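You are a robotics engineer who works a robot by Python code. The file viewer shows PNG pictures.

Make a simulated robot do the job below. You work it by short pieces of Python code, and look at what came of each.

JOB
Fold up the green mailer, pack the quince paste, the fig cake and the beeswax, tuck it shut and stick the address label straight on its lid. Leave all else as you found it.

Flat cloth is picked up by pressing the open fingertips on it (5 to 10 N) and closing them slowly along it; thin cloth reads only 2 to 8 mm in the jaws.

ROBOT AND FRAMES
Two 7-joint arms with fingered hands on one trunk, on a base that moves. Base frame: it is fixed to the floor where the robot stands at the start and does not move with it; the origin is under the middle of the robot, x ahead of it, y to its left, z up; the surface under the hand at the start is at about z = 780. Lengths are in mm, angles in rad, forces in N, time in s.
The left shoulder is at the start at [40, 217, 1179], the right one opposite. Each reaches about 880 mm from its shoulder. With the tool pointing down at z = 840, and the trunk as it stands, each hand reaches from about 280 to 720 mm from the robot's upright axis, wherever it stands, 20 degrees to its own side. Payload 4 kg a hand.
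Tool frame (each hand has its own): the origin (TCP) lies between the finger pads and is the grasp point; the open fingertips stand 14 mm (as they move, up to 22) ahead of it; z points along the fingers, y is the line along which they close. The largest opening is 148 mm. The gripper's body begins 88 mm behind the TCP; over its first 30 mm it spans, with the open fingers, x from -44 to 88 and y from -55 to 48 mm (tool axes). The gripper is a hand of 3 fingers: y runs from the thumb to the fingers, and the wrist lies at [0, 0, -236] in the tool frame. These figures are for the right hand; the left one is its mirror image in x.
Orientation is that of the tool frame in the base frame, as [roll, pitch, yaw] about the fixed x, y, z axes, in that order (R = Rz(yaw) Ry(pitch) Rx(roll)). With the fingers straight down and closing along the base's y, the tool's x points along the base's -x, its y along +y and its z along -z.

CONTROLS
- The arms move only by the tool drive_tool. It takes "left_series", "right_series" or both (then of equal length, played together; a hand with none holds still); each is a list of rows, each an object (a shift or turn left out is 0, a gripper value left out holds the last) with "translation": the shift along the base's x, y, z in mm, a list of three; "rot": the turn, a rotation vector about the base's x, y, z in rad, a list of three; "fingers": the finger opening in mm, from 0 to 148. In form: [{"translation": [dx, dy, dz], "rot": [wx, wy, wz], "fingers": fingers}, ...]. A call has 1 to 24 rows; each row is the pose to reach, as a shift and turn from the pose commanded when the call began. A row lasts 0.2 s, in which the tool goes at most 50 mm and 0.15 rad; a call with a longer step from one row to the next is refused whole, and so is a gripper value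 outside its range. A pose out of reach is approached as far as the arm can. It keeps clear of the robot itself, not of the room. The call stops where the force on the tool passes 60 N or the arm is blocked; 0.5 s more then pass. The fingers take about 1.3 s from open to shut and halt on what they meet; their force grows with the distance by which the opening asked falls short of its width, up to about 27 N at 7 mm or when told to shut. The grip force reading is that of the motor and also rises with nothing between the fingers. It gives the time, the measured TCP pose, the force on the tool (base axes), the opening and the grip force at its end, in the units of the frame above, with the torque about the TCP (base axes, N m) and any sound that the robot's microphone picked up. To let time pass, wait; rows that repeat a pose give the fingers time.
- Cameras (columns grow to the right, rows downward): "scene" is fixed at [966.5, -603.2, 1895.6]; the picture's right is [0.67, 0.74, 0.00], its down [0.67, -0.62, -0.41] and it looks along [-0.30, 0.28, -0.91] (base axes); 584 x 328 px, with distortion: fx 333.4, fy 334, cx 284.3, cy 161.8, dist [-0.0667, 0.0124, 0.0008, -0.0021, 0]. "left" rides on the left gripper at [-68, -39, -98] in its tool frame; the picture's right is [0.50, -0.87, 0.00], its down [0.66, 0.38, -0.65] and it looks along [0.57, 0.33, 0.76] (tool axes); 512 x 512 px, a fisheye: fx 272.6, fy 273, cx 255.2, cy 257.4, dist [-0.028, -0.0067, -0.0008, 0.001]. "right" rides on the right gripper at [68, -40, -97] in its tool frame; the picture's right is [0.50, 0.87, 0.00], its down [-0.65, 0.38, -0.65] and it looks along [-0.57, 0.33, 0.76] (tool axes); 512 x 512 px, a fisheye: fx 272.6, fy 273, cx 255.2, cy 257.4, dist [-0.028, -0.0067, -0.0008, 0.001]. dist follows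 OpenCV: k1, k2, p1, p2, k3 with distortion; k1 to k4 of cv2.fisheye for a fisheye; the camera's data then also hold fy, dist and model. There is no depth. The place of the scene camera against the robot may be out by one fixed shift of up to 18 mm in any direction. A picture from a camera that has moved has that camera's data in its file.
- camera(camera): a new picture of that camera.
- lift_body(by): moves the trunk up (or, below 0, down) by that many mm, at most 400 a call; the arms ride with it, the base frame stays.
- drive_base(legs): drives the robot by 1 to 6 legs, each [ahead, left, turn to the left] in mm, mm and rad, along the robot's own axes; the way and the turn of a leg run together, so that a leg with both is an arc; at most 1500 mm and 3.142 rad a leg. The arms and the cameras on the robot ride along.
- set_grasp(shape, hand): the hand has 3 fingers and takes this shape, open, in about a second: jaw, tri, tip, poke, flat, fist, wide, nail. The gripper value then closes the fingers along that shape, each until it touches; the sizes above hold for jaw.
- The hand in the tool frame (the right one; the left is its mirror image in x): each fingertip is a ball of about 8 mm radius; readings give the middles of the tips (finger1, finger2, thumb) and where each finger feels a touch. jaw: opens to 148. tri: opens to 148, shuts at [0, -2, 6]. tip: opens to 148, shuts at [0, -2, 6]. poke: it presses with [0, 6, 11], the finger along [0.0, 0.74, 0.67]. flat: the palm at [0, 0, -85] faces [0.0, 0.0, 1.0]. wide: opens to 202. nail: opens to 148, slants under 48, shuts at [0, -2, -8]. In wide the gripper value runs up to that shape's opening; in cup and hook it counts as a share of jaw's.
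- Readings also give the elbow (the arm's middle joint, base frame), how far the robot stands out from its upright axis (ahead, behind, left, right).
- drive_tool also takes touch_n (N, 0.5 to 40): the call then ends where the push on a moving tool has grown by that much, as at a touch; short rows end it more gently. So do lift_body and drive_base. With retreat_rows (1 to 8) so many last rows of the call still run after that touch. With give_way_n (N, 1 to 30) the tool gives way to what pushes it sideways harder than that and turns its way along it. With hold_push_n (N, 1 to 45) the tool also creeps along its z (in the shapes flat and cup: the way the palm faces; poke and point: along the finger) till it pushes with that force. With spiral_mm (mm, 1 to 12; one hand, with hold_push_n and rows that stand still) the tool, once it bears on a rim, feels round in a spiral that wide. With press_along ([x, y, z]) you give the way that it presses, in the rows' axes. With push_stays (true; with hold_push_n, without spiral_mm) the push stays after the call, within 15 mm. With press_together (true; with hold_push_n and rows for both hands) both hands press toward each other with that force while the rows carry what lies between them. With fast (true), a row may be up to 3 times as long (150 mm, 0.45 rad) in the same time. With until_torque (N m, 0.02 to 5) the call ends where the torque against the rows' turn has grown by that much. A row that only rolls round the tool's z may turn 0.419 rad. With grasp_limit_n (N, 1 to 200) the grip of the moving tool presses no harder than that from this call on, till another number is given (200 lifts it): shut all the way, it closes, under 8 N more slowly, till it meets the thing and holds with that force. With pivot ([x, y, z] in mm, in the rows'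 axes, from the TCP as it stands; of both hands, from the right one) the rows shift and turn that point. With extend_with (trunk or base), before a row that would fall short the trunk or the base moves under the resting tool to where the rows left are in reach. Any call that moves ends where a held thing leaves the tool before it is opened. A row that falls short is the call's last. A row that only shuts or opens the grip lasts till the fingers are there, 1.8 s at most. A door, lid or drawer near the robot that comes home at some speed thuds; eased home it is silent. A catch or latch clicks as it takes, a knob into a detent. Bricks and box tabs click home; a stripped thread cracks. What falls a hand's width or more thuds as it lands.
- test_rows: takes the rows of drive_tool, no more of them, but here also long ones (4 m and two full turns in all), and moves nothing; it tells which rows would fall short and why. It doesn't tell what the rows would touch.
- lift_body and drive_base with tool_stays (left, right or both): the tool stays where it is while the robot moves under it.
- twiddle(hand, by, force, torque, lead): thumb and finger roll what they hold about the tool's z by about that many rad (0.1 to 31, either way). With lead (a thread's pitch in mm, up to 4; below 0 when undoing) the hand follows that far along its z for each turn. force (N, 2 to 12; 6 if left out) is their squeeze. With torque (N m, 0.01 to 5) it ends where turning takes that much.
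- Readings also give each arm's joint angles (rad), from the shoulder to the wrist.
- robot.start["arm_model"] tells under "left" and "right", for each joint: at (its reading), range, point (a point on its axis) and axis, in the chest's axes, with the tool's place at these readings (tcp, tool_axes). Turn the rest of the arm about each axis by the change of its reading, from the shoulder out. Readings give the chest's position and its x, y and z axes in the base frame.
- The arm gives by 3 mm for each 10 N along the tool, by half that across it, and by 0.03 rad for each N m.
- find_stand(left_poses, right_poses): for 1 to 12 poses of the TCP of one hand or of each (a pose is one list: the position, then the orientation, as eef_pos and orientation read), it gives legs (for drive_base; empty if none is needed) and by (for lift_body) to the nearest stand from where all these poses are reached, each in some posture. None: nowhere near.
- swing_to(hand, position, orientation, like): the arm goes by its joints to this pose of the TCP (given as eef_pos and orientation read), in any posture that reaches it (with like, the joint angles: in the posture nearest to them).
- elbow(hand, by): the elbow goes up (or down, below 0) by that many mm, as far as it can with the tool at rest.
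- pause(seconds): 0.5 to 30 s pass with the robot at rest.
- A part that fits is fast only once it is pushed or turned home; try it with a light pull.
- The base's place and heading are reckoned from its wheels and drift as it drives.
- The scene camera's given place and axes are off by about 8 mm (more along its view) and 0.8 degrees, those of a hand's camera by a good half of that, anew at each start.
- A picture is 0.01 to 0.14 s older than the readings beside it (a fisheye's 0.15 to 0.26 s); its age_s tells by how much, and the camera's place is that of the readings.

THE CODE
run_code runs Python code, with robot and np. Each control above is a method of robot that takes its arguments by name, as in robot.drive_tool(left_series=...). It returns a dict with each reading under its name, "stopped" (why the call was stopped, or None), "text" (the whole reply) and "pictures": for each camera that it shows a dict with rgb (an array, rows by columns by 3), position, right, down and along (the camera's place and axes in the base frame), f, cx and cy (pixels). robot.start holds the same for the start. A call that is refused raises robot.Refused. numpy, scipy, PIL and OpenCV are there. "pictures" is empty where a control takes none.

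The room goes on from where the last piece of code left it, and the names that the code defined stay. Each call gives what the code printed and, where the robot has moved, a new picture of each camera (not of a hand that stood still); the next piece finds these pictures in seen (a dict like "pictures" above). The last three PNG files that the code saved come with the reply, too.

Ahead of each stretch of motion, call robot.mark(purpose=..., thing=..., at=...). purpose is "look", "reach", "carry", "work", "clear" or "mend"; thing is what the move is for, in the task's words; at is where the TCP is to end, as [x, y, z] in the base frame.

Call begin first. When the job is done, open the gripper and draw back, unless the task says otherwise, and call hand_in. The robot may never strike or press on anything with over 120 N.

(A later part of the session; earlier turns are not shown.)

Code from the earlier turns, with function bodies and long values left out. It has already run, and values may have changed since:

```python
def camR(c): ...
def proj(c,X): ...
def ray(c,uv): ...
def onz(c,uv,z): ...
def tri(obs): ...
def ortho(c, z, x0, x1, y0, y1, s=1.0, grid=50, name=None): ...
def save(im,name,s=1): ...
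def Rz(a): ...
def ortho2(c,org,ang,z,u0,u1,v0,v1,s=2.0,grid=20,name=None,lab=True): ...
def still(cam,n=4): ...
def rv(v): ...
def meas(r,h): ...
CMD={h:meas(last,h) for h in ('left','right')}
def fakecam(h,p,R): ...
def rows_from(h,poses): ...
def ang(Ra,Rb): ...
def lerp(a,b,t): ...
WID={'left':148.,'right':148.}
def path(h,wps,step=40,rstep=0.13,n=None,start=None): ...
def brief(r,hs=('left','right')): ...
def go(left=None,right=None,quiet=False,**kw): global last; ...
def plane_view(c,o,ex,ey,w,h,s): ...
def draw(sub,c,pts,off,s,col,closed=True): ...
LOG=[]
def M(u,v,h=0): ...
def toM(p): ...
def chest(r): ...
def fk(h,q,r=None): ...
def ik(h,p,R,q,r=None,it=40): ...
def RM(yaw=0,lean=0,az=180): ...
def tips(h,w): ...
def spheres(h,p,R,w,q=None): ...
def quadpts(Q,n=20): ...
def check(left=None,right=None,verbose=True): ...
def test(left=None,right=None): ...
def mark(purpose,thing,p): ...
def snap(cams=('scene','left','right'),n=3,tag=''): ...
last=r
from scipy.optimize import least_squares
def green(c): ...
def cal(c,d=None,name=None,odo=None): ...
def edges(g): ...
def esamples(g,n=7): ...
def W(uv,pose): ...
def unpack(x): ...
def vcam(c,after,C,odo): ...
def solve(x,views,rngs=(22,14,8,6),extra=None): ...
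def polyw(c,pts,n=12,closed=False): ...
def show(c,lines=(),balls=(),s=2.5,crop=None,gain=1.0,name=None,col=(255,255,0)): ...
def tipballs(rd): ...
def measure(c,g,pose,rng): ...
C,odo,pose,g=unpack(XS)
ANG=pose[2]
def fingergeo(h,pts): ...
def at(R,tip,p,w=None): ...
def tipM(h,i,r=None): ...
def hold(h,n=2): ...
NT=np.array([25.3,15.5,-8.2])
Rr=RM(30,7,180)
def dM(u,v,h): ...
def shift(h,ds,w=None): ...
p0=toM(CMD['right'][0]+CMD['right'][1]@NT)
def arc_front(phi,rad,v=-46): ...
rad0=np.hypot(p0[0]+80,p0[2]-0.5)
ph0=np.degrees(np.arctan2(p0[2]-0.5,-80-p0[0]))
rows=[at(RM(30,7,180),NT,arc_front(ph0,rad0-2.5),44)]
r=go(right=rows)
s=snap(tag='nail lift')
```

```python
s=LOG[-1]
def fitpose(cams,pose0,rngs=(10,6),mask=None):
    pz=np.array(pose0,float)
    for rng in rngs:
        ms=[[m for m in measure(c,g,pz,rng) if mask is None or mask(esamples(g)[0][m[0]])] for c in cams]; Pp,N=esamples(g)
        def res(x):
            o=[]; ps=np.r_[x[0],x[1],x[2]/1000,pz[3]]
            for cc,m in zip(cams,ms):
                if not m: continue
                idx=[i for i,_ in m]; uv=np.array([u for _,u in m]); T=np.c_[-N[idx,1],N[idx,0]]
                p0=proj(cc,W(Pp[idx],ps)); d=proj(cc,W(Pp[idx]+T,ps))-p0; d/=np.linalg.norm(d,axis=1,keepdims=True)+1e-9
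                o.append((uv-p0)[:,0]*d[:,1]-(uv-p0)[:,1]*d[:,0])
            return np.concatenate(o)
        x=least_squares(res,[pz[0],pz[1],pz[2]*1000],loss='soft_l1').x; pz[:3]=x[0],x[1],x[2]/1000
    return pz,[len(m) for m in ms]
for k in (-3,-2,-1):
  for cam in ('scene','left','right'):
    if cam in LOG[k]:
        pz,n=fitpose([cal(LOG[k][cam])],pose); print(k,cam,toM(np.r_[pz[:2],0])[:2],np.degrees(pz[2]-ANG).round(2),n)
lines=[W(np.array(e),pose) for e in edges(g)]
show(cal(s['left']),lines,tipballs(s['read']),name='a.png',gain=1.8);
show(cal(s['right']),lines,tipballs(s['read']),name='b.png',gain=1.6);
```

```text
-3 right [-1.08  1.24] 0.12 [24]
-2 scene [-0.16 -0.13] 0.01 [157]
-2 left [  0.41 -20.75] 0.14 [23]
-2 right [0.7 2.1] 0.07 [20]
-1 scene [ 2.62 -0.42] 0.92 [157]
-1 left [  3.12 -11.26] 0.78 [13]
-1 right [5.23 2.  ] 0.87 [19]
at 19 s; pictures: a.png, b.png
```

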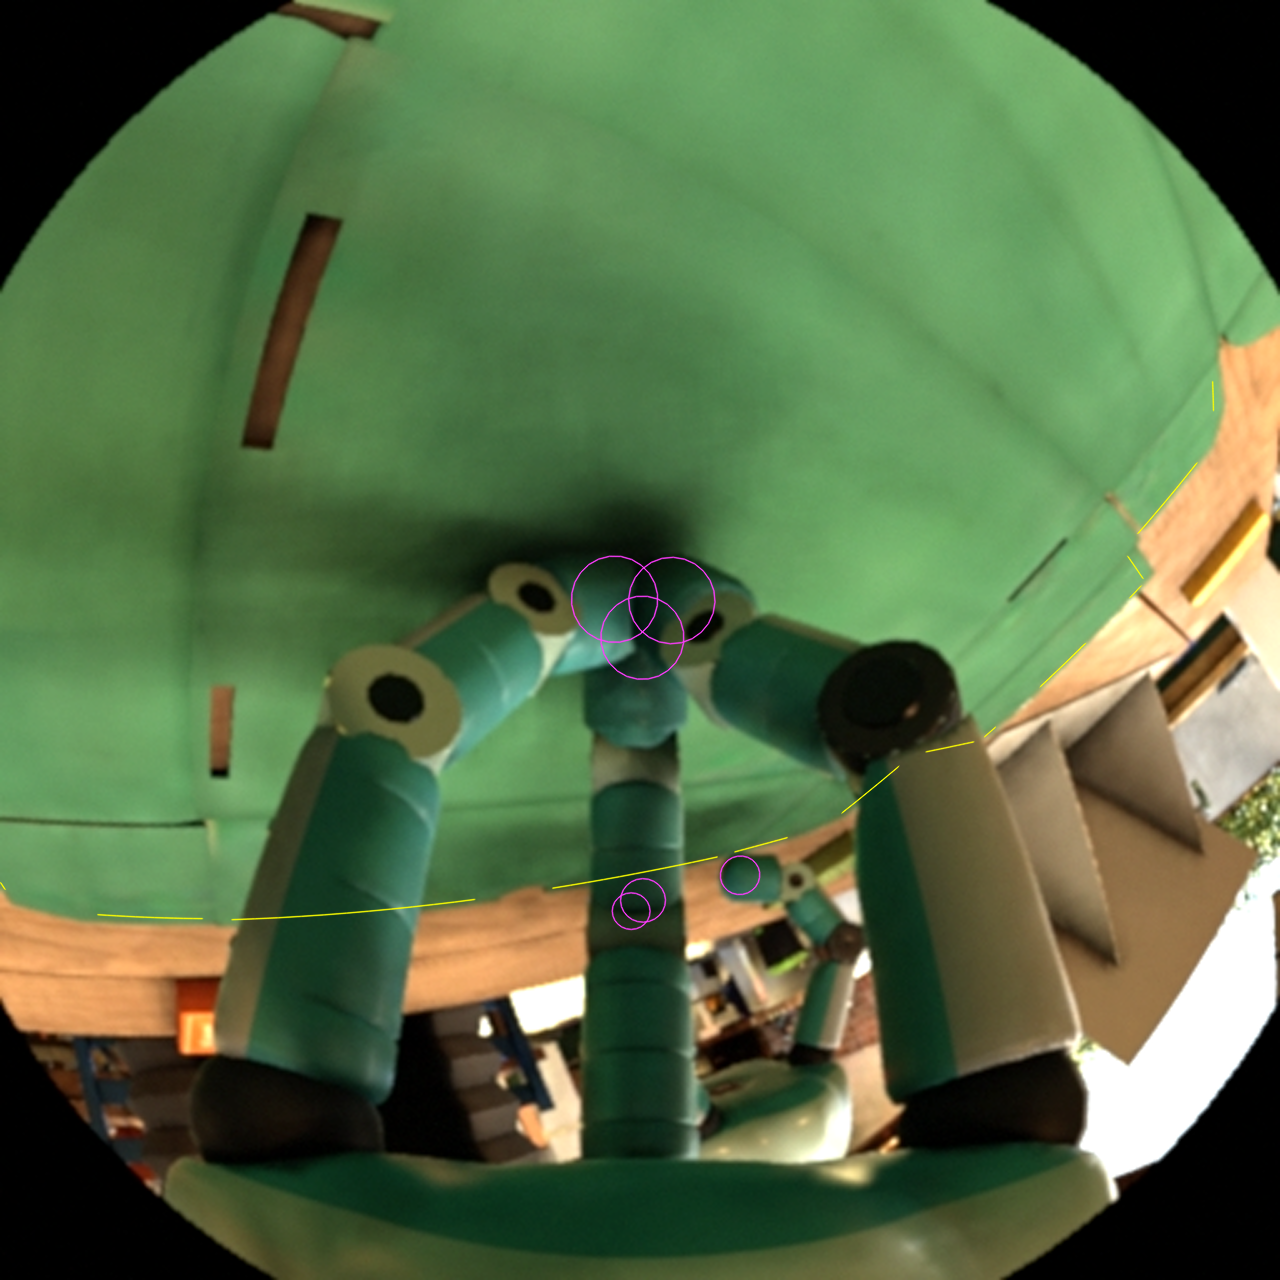

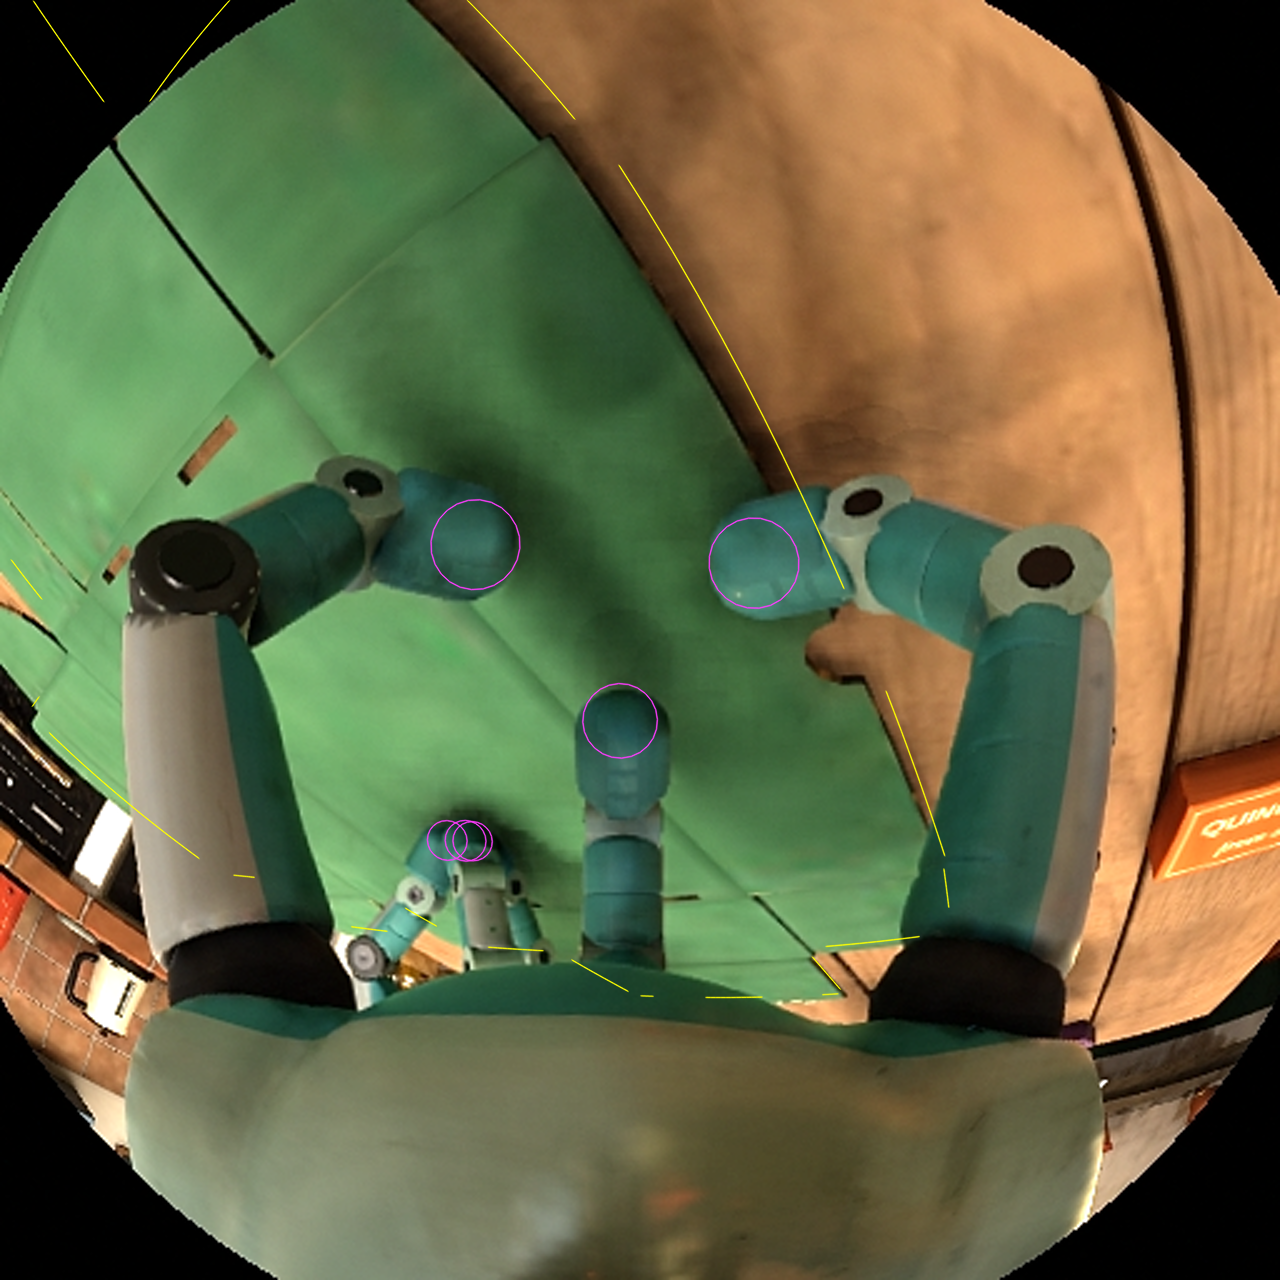

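```python
pose,_=fitpose([cal(LOG[-1]['scene'])],pose); ORG=np.array([pose[0],pose[1],781.0]); ANG=pose[2]; print(ORG,np.degrees(ANG))
mark('mend','hold the green mailer down harder',CMD['left'][0])
CMD['left']=meas(last,'left')
r=go(left=hold('left',4),hold_push_n=20,press_along=[0,0,-1],push_stays=True)
Rr=RM(30,5,180)
rows=[at(Rr,NT,M(-170,-25,17),44),at(Rr,NT,M(-178,-25,10),44)]
mark('mend','get under the front wall',at(Rr,NT,M(-170,-25,8))[0])
r=go(right=rows)
print([tipM('right',i) for i in range(3)],r['right_fingertips'])
r=go(right=shift('right',[(0,0,-1.5)]*3+[(2,0,-1.5),(4,0,-1.5),(6,0,-1.5),(8,0,-1.5)]),hold_push_n=3,press_along=[0,0,-1],push_stays=True)
print([tipM('right',i) for i in range(3)],r['right_fingertips'],tipM('left',0))
s=snap(tag='nail down 2')
show(cal(s['right']),[],tipballs(s['read']),name='a.png',gain=1.5,s=5,crop=(200,100,460,360));
```

```text
[ 717.02 -199.76  781.  ] -20.5575082804793
t 20.3 stopped: None
  left [743.1, -155.3, 798.1] [-2.901, -0.378, -2.517] F [3.1, 1.6, 18.8] T [0.05, -0.03, 0.02] w 0.2 g 26.8
  | left_mean force: [1.31, 1.13, 14.38]
  | left_still pressing with: 20
  | right_mean force: [0.15, -0.03, 0.13]
  | left joints allow a turn about the tool's z of: [2.618, -3.665]
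t 22.0 stopped: None
  right [571.4, -173.2, 783.5] [-3.095, 0.086, -2.97] F [0.5, 0.8, 0.4] T [0.0, 0.03, 0.01] w 46.7 g 0.0
  | left_still pressing with: 20
  | right joints allow a turn about the tool's z of: [1.396, -5.411]
[array([-176.36,  -26.35,    7.33]), array([-131.65,   -1.49,   12.5 ]), array([-131.43,  -52.12,   11.65])] [[26.0, 15.1, -7.8], [-25.4, 13.9, -8.5], [0.0, -29.9, -7.8]]
t 24.0 stopped: None
  right [580.1, -175.3, 781.3] [-3.096, 0.087, -2.969] F [-0.1, -0.1, 6.0] T [0.0, 0.08, 0.03] w 46.7 g 0.0
  | left_still pressing with: 20
  | right_still pressing with: 3
  | right_touch: [[26.4, 13.6, -0.4], [-20.3, 17.1, -1.2], [5.1, -25.3, -1.4]]
  | right joints allow a turn about the tool's z of: [1.396, -5.411]
[array([-166.26,  -25.8 ,    6.34]), array([-124.  ,    1.32,    9.92]), array([-122.52,  -51.02,    9.42])] [[25.1, 14.0, -8.9], [-25.2, 16.0, -8.2], [0.0, -29.9, -7.8]] [ 8.09 53.13  9.93]
at 24 s; pictures: scene, right, a.png
```

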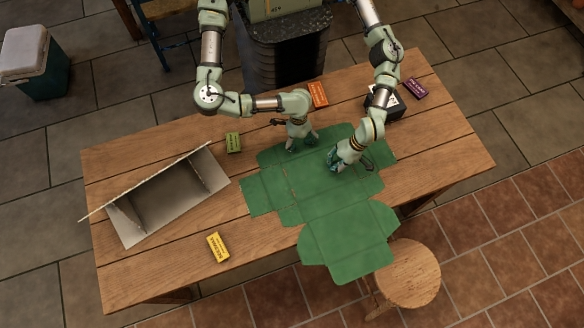

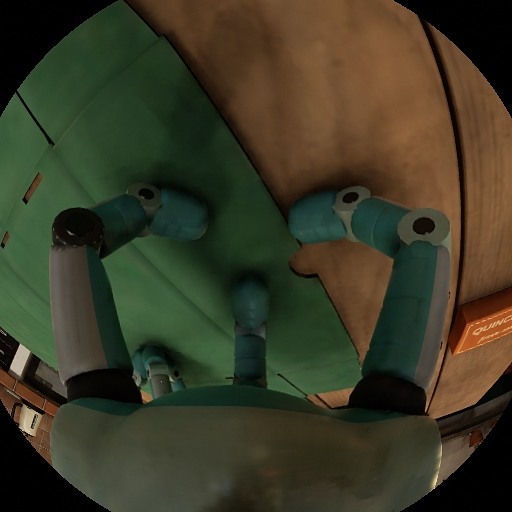

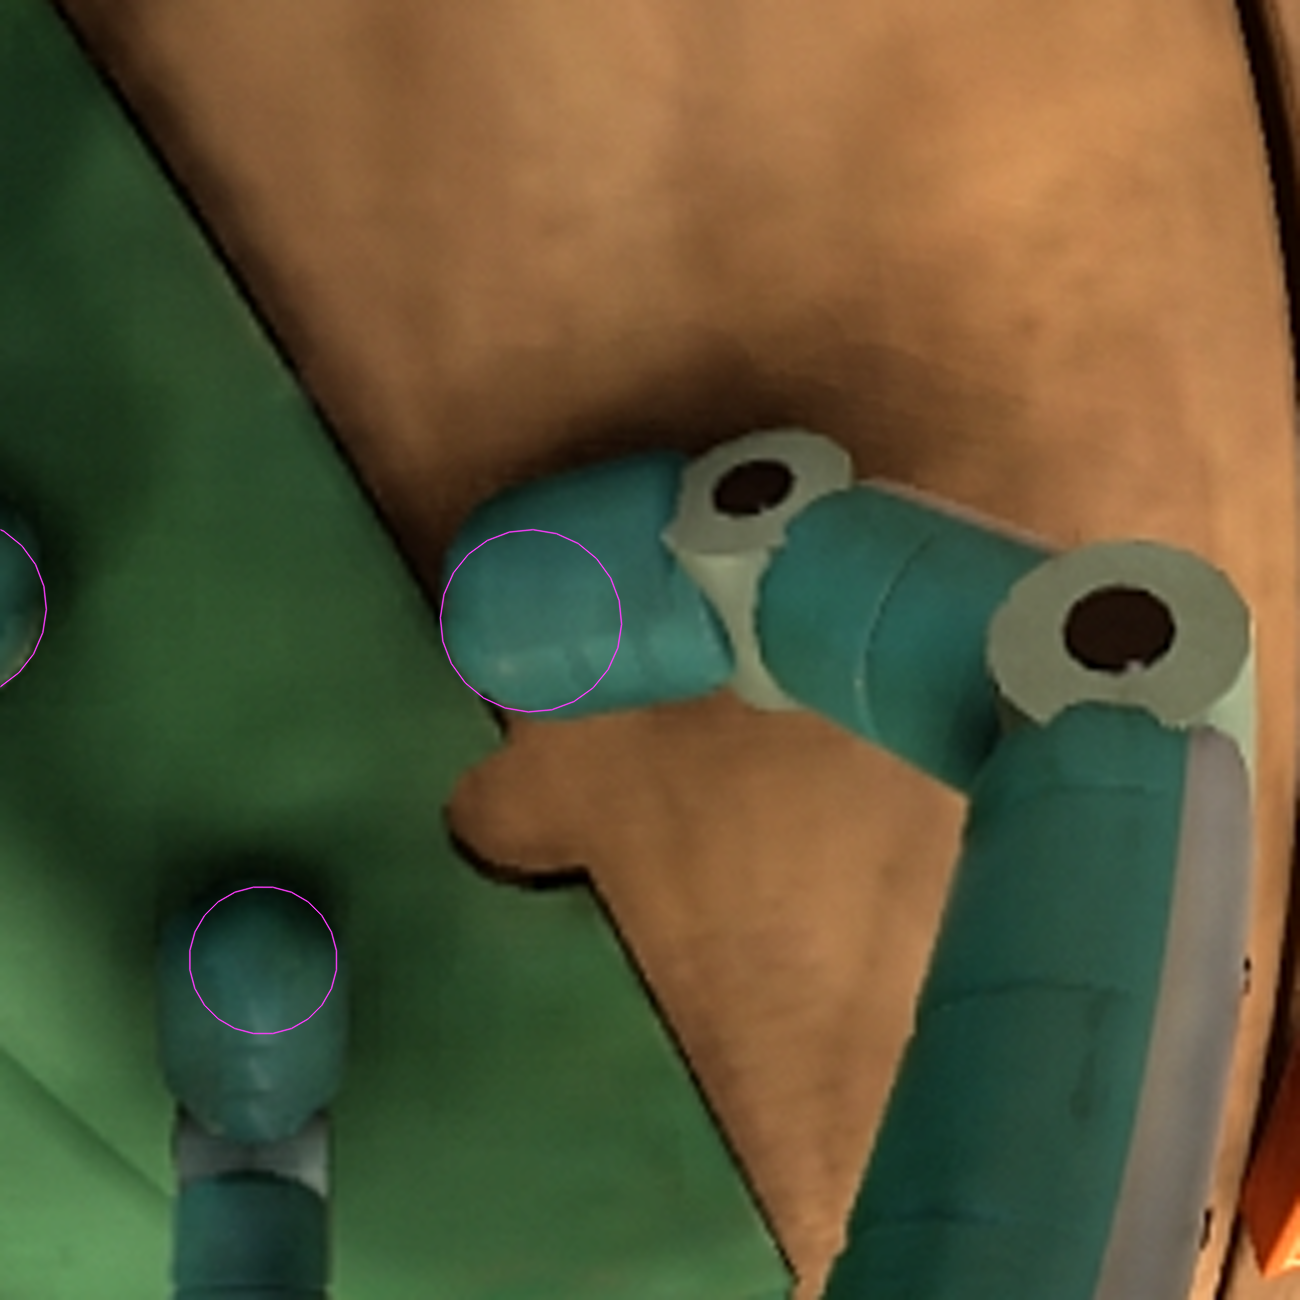

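```python
p0=toM(CMD['right'][0]+CMD['right'][1]@NT); print(p0)
rows=[at(RM(30,l,180),NT,M(p0[0]+du,p0[1],p0[2]),WID['right']) for l,du in ((7,1),(8.5,3),(8.5,5),(8.5,7),(8.5,9),(8.5,9))]
mark('work','get under the front wall',rows[-1][0])
r=go(right=rows,hold_push_n=4,press_along=[0,0,-1],push_stays=True)
print([tipM('right',i) for i in range(3)],r['right_fingertips'],tipM('left',0))
s=snap(tag='nail edge 2')
show(cal(s['right']),[W(np.array(e),pose) for e in edges(g)],tipballs(s['read']),name='a.png',gain=1.5,s=5,crop=(200,100,460,360));
```

```text
[-167.12  -24.61    5.56]
t 25.9 stopped: None
  right [587.0, -178.6, 785.8] [-3.066, 0.123, -2.973] F [-4.2, 0.2, 6.1] T [0.08, 0.18, 0.01] w 48.0 g 0.1
  | left_still pressing with: 20
  | right_still pressing with: 4
  | right_touch: [[26.5, 15.0, 0.6], -, -]
  | right joints allow a turn about the tool's z of: [1.222, -5.585]
[array([-162.26,  -25.32,    7.37]), array([-114.94,   -0.12,   14.96]), array([-115.53,  -51.72,   14.76])] [[27.8, 16.6, -7.3], [-26.3, 14.5, -8.1], [0.0, -29.9, -7.8]] [ 8.12 53.04  9.93]
at 26 s; pictures: scene, right, a.png
```

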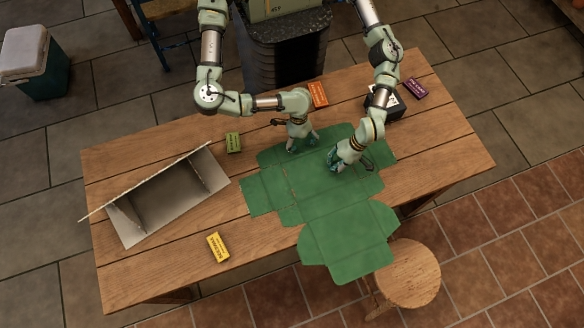

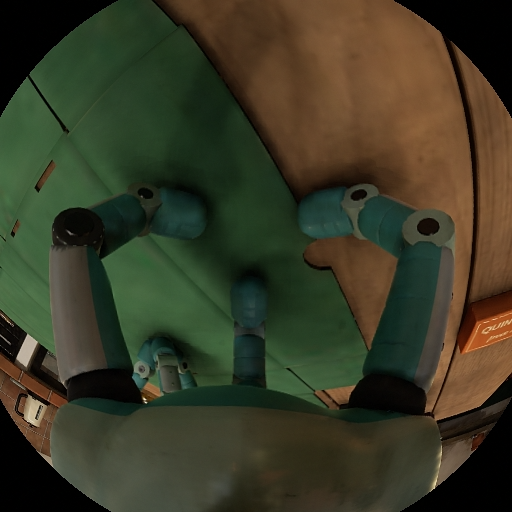

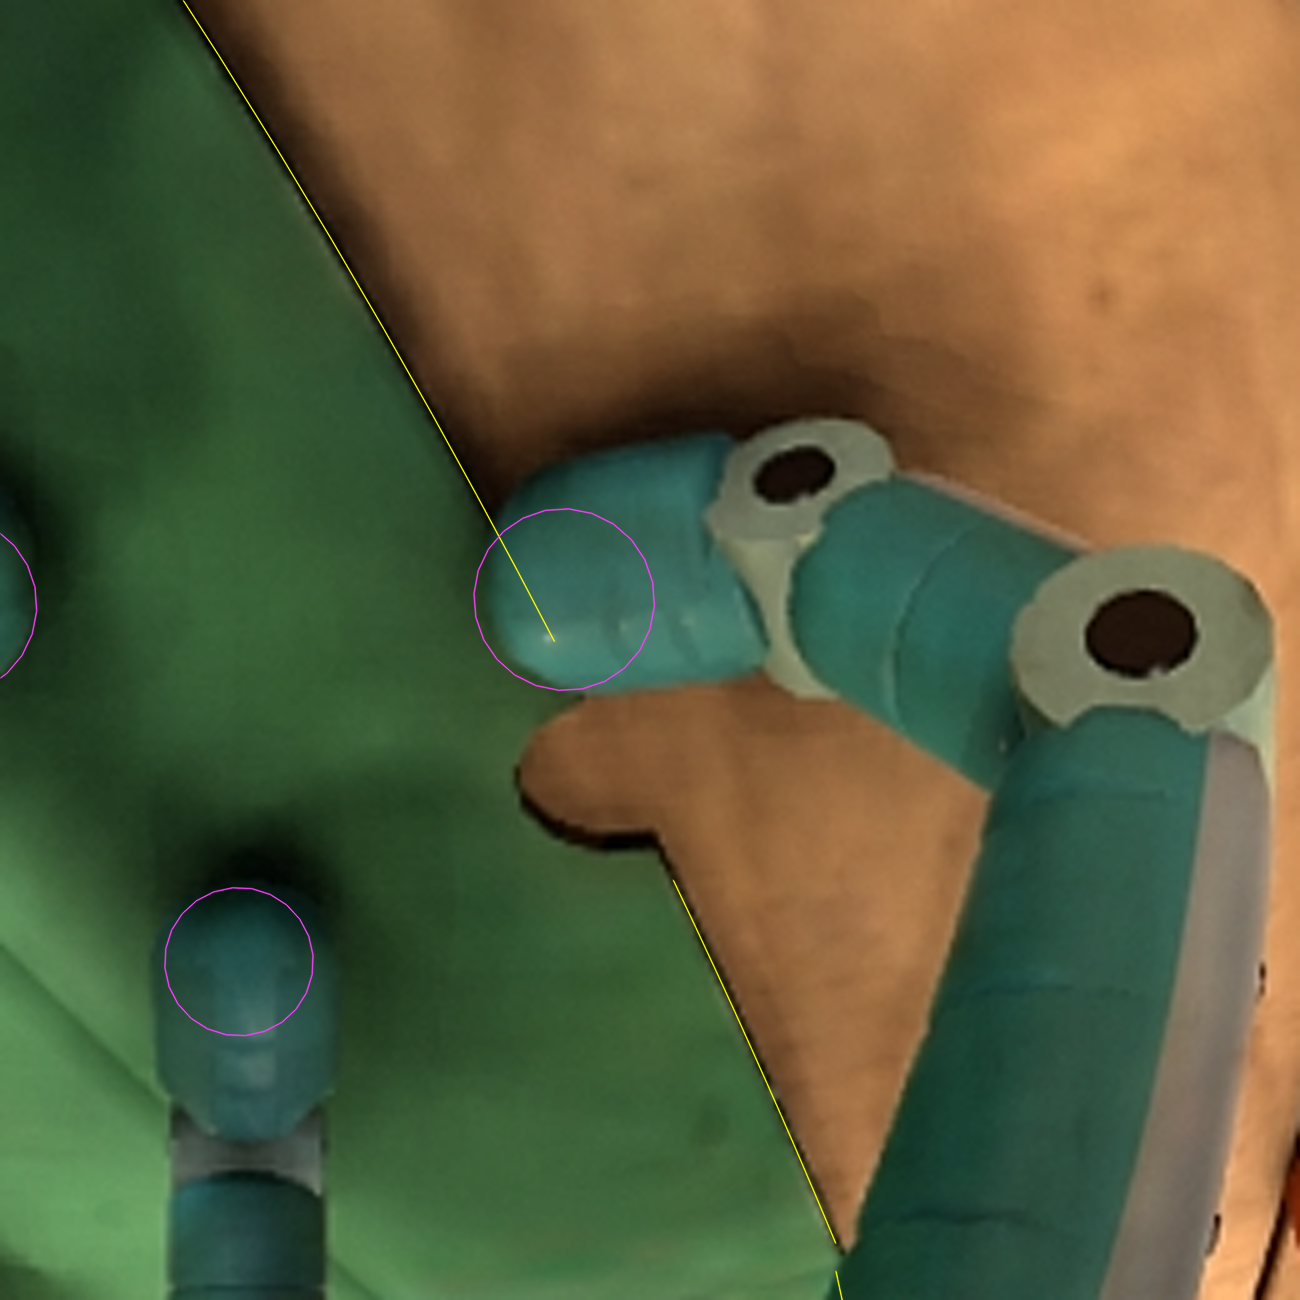

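```python
def step(h,d,n=1,**kw):
    r=go(**{h:shift(h,[np.array(d)*(i+1)/n for i in range(n)]+[d]*2)},quiet=True,**kw)
    F=Rz(-ANG)@np.array(r.get(h+'_mean force',r[h+'_wrist_force']))
    print(r['stopped'],'tcp',toM(r[h+'_eef_pos']),'tip',tipM(h,0),r[h+'_fingertips'][0],'F',F,r.get(h+'_touch'))
    return r
mark('work','raise the front wall',CMD['right'][0]+dM(3,0,5))
r=step('right',(3,0,0))
r=step('right',(0.5,0,3))
s=snap(['right'],tag='lift 3')
show(cal(s['right']),[W(np.array(e),pose) for e in edges(g)],tipballs(s['read']),name='a.png',gain=1.5,s=5,crop=(200,100,460,360));
```

```text
None tcp [-128.93  -25.64    4.3 ] tip [-161.3   -25.85    7.57] [27.5, 15.6, -7.7] F [-8.    0.18  5.54] [[24.2, 13.7, -2.0], None, None]
None tcp [-128.6  -26.8    3.6] tip [-160.5   -27.09    5.91] [27.2, 15.4, -6.8] F [-7.61 -0.04  1.69] [[22.0, 14.4, -0.5], None, None]
at 28 s; pictures: scene, a.png
```

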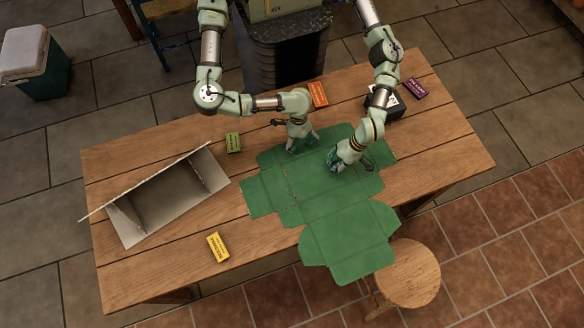

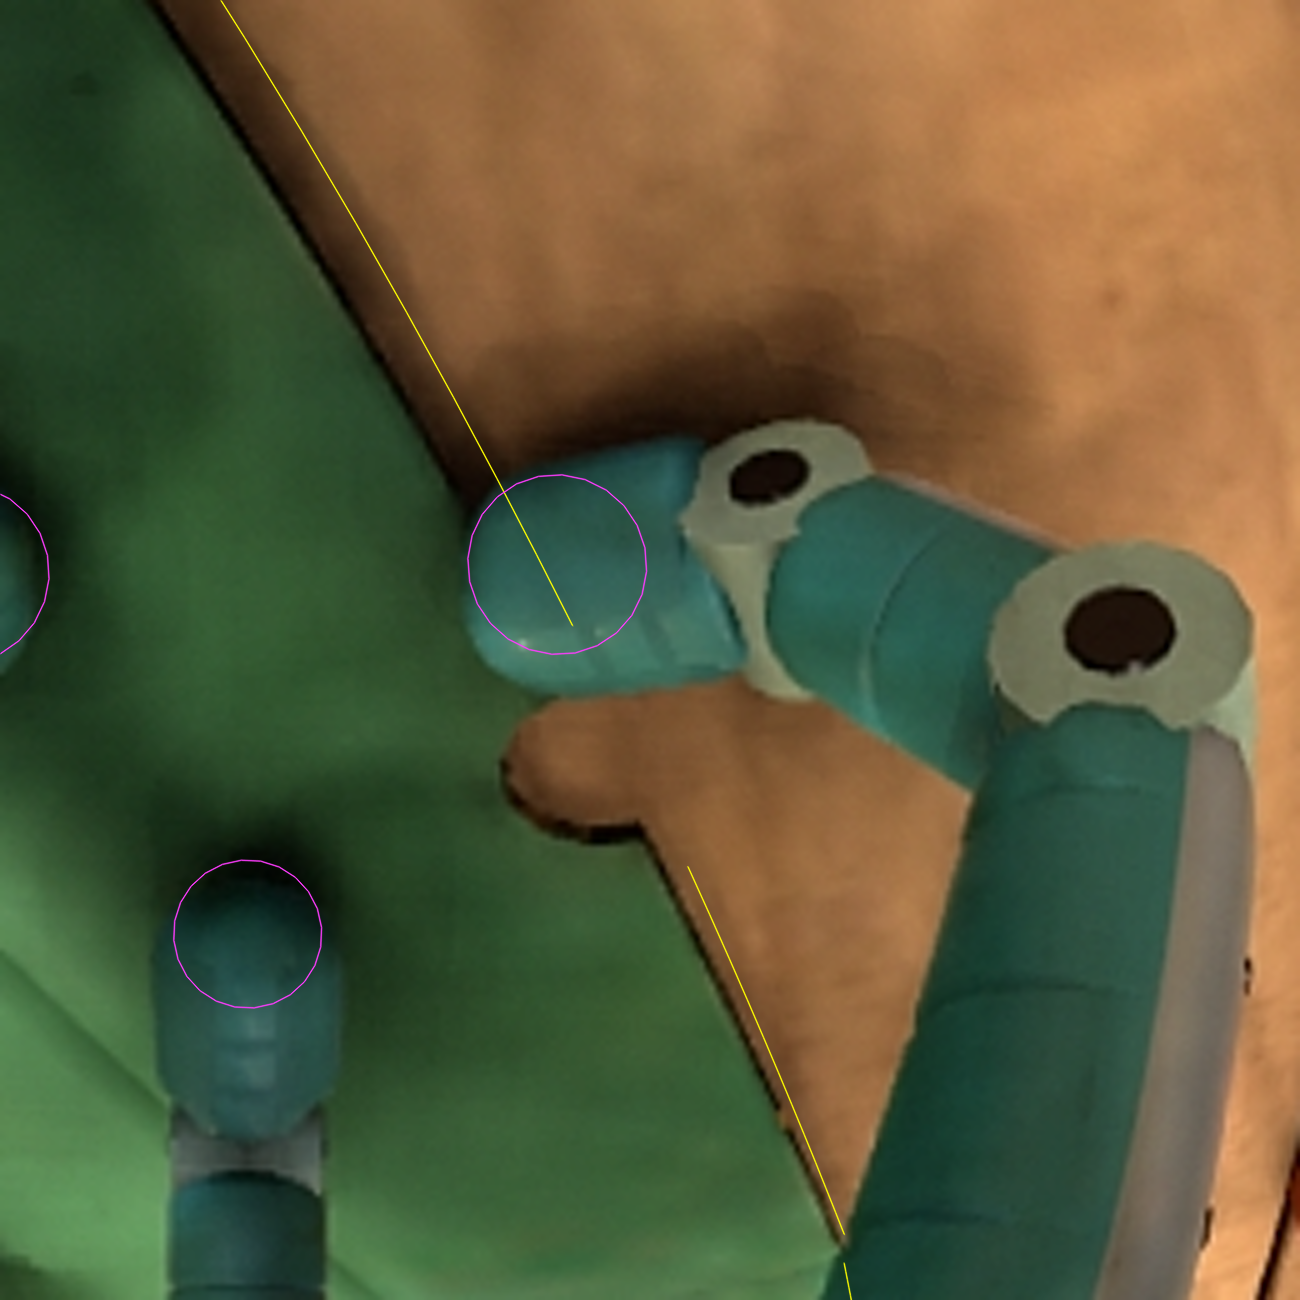

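```python
r=step('right',(0,0,3))
s=snap(['right'],tag='lift 6')
show(cal(s['right']),[W(np.array(e),pose) for e in edges(g)],tipballs(s['read']),name='a.png',gain=1.5,s=5,crop=(200,100,460,360));
```

```text
None tcp [-130.33  -26.17    5.8 ] tip [-161.91  -25.86    9.94] [26.4, 15.6, -8.6] F [-6.98 -0.86 -0.49] [[21.1, 14.1, -0.5], None, None]
at 29 s; pictures: scene, a.png
```

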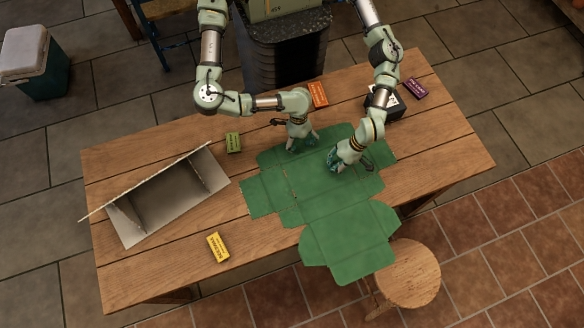

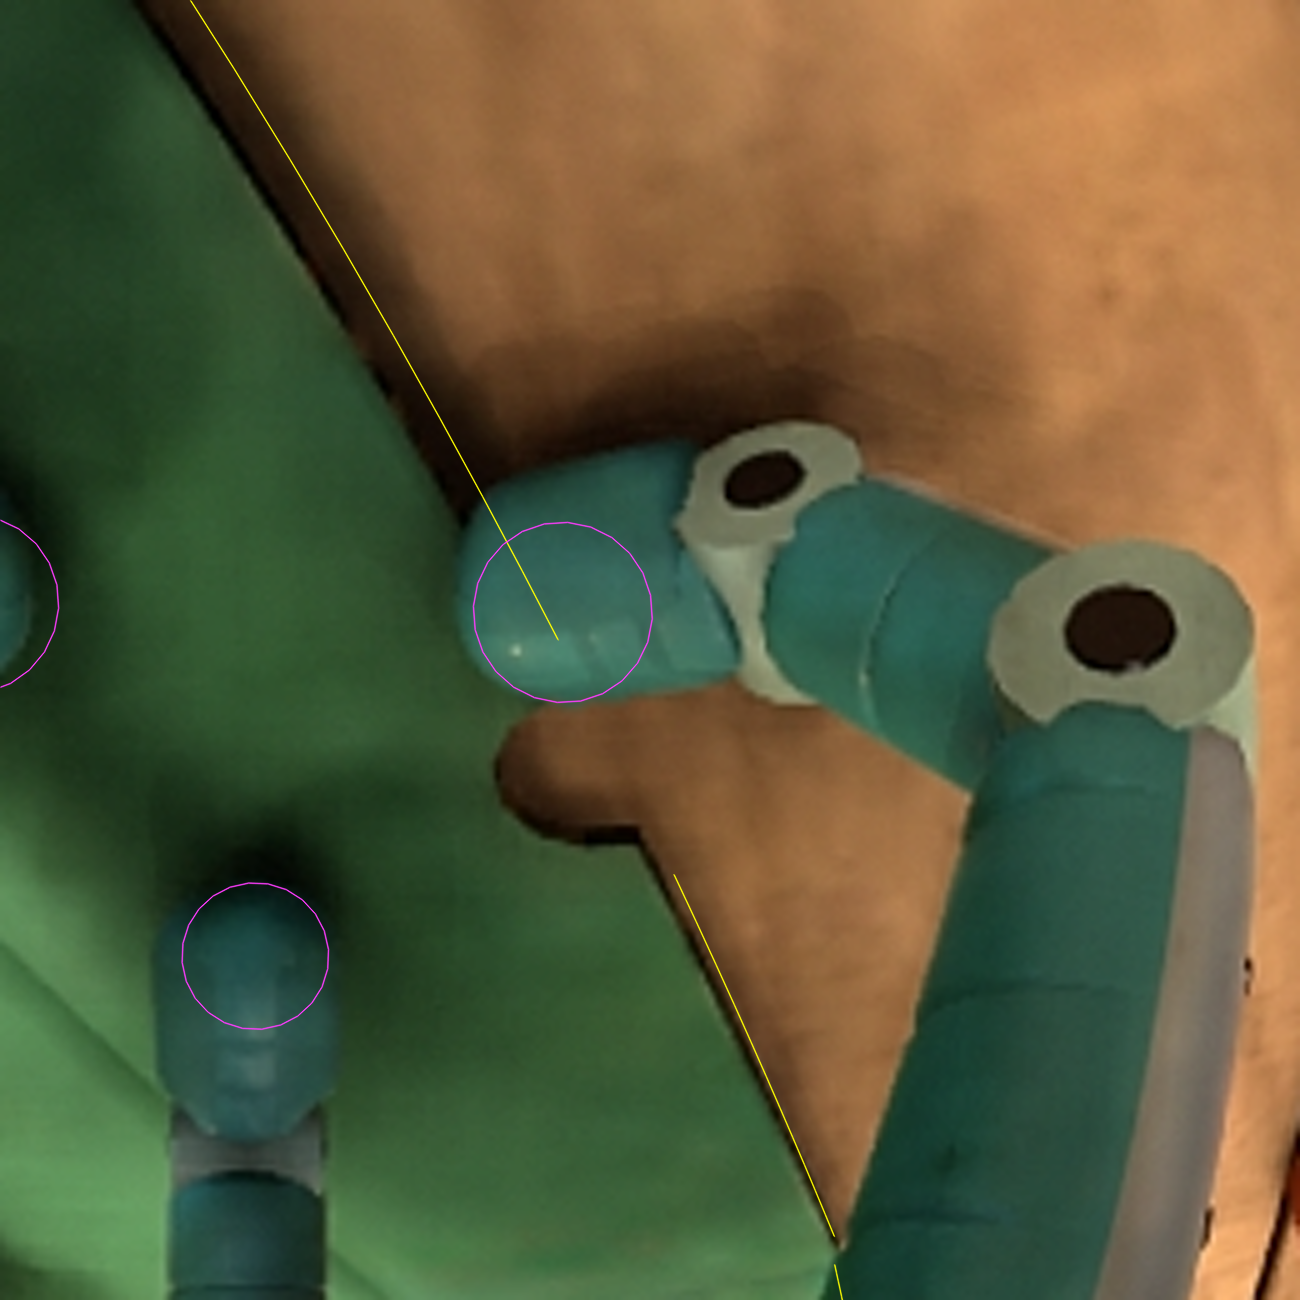

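```python
s=snap(['scene'])
pose,n=fitpose([cal(s['scene'])],pose,mask=lambda p:p[0]>-80); print(toM(np.r_[pose[:2],0]),np.degrees(pose[2]-ANG),n)
ORG=np.array([pose[0],pose[1],781.0]); ANG=pose[2]
NC=np.array([21.3,13.0,-1.2])   # nail edge in the tool frame
pc=toM(CMD['right'][0]+CMD['right'][1]@NC); pm=toM(meas(last,'right')[0]+meas(last,'right')[1]@np.array([21.1,14.1,-0.5])); print(pc,pm)
ph0=np.degrees(np.arcsin(max(pm[2]-1.2,0)/78)); print(ph0)
def front_rows(phis,ph0,lean0,lean1,rad=78,pre=0):
    R0c=CMD['right'][1]; c0=CMD['right'][0]+R0c@NC; out=[]; a0=np.radians(ph0)
    for k,ph in enumerate(phis):
        a=np.radians(ph); t=(ph-ph0)/(phis[-1]-ph0); rr=rad-pre*t
        d=dM(-rr*np.cos(a)+rad*np.cos(a0),0,rr*np.sin(a)-rad*np.sin(a0))
        Rk=rv(dM(0,-1,0)*np.radians((lean1-lean0)*t))@R0c
        out.append(at(Rk,NC,c0+d,WID['right']))
    return out
rows=front_rows([4,8,13,19,25,31,36],ph0,8.5,8.5,rad=75)
mark('work','raise the front wall',rows[-1][0])
r=go(right=rows)
print([tipM('right',i) for i in range(3)],r['right_fingertips'],Rz(-ANG)@np.array(r['right_wrist_force']))
s=snap(tag='front 36')
show(cal(s['right']),[W(np.array(e),pose) for e in edges(g)],tipballs(s['read']),name='a.png',gain=1.5);
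```

```text
[   2.8    -0.48 -781.  ] 0.8264544270864711 [126]
[-153.68  -22.52    8.4 ] [-158.6   -21.78    2.68]
1.0850134119935508
t 30.7 stopped: None
  right [604.2, -185.4, 831.4] [-3.065, 0.127, -2.973] F [-0.4, 0.1, 0.1] T [0.02, 0.01, 0.01] w 46.2 g 0.0
  | left_still pressing with: 20
  | right joints allow a turn about the tool's z of: [1.396, -5.236]
[array([-144.5 ,  -23.7 ,   53.71]), array([-99.28,   1.45,  60.64]), array([-100.62,  -50.13,   60.38])] [[25.9, 14.8, -7.8], [-26.3, 14.5, -8.1], [0.0, -29.9, -7.8]] [-0.41 -0.04  0.1 ]
at 31 s; pictures: scene, right, a.png
```

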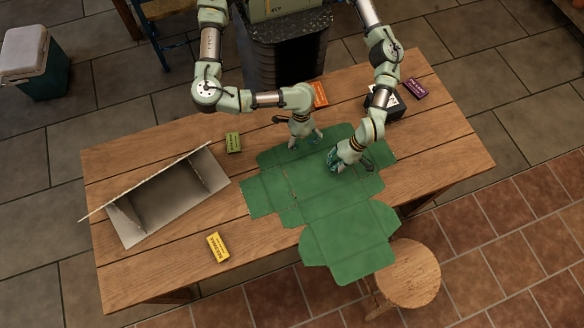

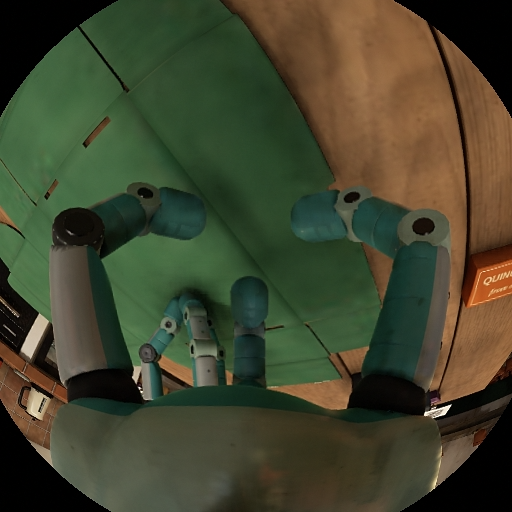

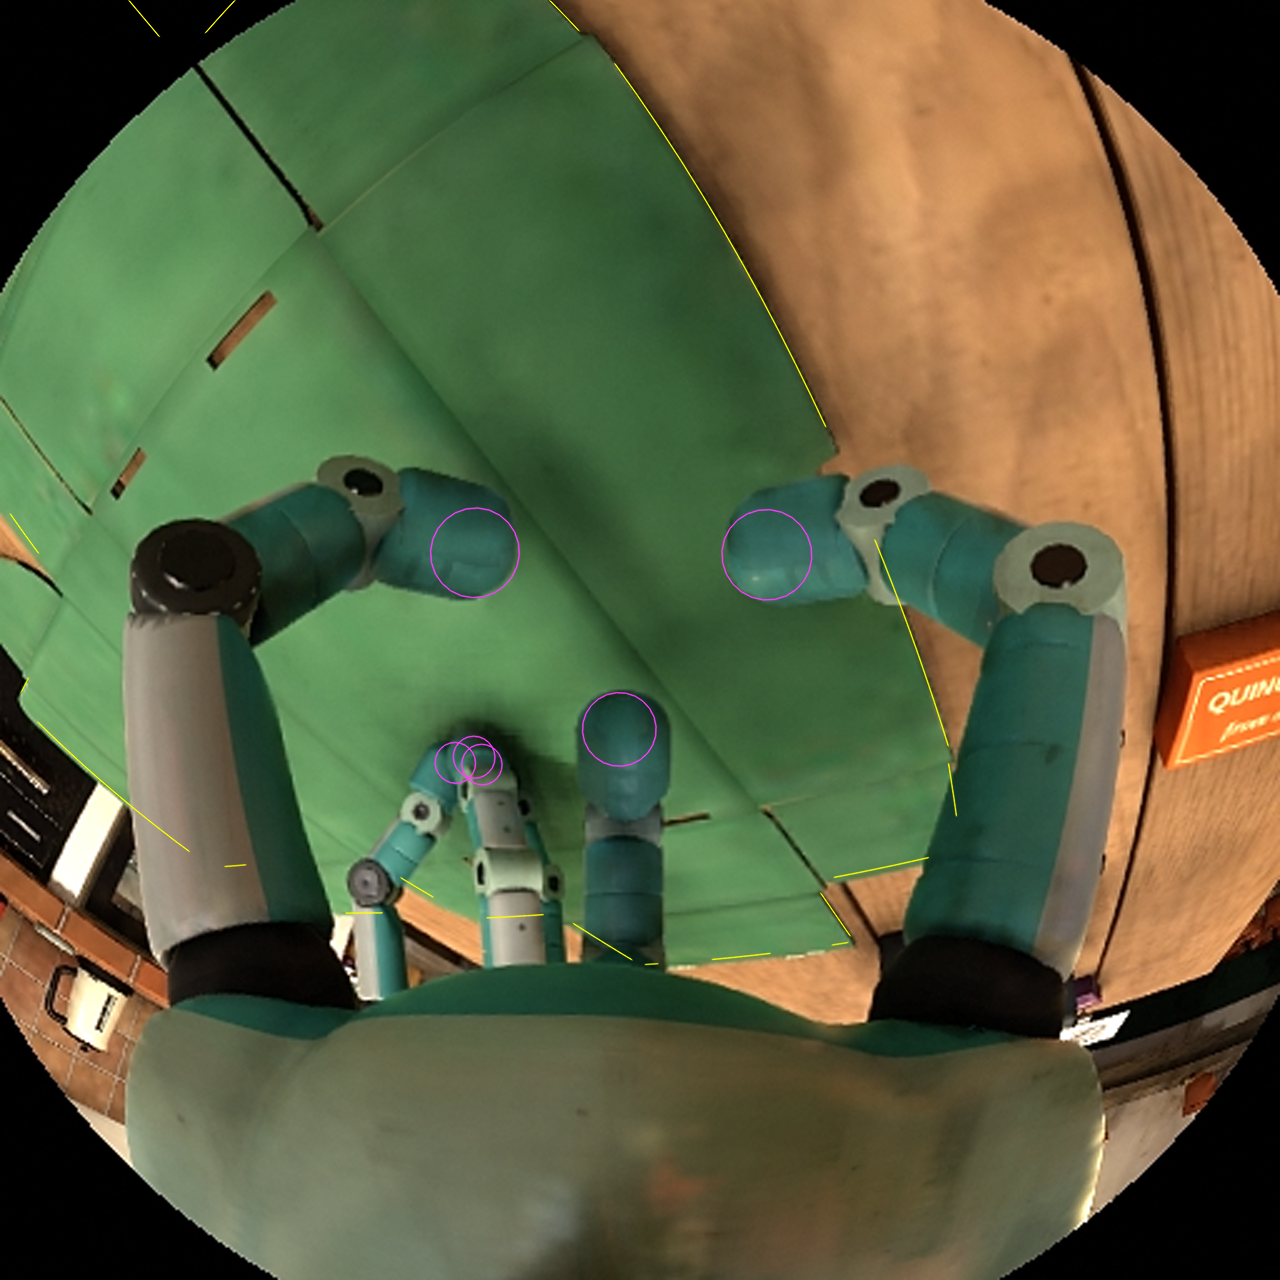

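```python
# panels: name -> (parent, hinge point, hinge direction (positive angle folds up/in), outline in flat coordinates)
PAN={'floor':(None,None,None,[(-80,-126),(80,-126),(80,126),(-80,126)]),
 'front':('floor',(-80,0),(0,1),[(-80,-123),(-158.5,-123),(-158.5,-11),(-150,-6),(-150,6),(-158.5,11),(-158.5,123),(-80,123)]),
 'back':('floor',(80,0),(0,-1),[(80,-123),(159.5,-123),(159.5,123),(80,123)]),
 'lid':('back',(159.5,0),(0,-1),[(159.5,-114.5),(317,-114.5),(317,114.5),(159.5,114.5)]),
 'tuck':('lid',(317,0),(0,-1),[(317,-110),(371,-110),(385,-104),(391,-90),(391,90),(385,104),(371,110),(317,110)])}
for sd,sg in(('L',1),('R',-1)):
    f=lambda L:[(a,sg*b) for a,b in L]
    PAN['fe'+sd]=('front',(0,sg*123),(sg,0),f([(-83.5,123),(-157,123),(-153,173),(-141,198),(-83.5,198)]))
    PAN['be'+sd]=('back',(0,sg*123),(sg,0),f([(83.5,123),(157.5,123),(154,173),(142,198),(83.5,198)]))
    PAN['out'+sd]=('floor',(0,sg*126),(sg,0),f([(-81,126),(-81,205),(81,205),(81,126)]))
    PAN['sp'+sd]=('out'+sd,(0,sg*205),(sg,0),f([(-77,205),(-77,211.5),(77,211.5),(77,205)]))
    PAN['in'+sd]=('sp'+sd,(0,sg*211.5),(sg,0),f([(-77,211.5),(-74,288.4),(74,288.4),(77,211.5)]))
    PAN['du'+sd]=('lid',(0,sg*114.5),(sg,0),f([(162,114.5),(168,136),(186,158),(226,185.5),(287,185.5),(312,114.5)]))
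A={k:0. for k in PAN}
HZ=1.2
def ptf(k,A):
    par,hp,hd,_=PAN[k]
    if par is None: return np.eye(3),np.zeros(3)
    Rp,tp=ptf(par,A); Rk=rv(np.r_[hd,0]*np.radians(A[k])); hp=np.r_[hp,HZ]
    return Rp@Rk, Rp@(hp-Rk@hp)+tp
def onpanel(k,uv,off=HZ,A_=None):
    R,t=ptf(k,A_ or A); uv=np.asarray(uv,float); P3=np.concatenate([uv,np.full(uv.shape[:-1]+(1,),off)],-1)
    return P3@R.T+t
def MW(P_): return ORG+np.asarray(P_,float)@Rz(ANG).T
def model(A_=None,keys=None,off=2.4):
    return [MW(onpanel(k,PAN[k][3]+PAN[k][3][:1],off,A_)) for k in (keys or PAN)]
s=LOG[-1]
lines=[]
for a in (0,5,10): lines+=model(dict(A,front=a),['front','feL','feR'])
show(cal(s['left']),lines+model(keys=['floor']),name='a.png',gain=1.8,s=4,crop=(0,260,400,420));
show(cal(s['left']),[],name='b.png',gain=1.8,s=4,crop=(0,260,400,420));
show(cal(s['right']),lines,name='c.png',gain=1.8,s=3);
```

```text
at 31 s; pictures: a.png, b.png, c.png
```

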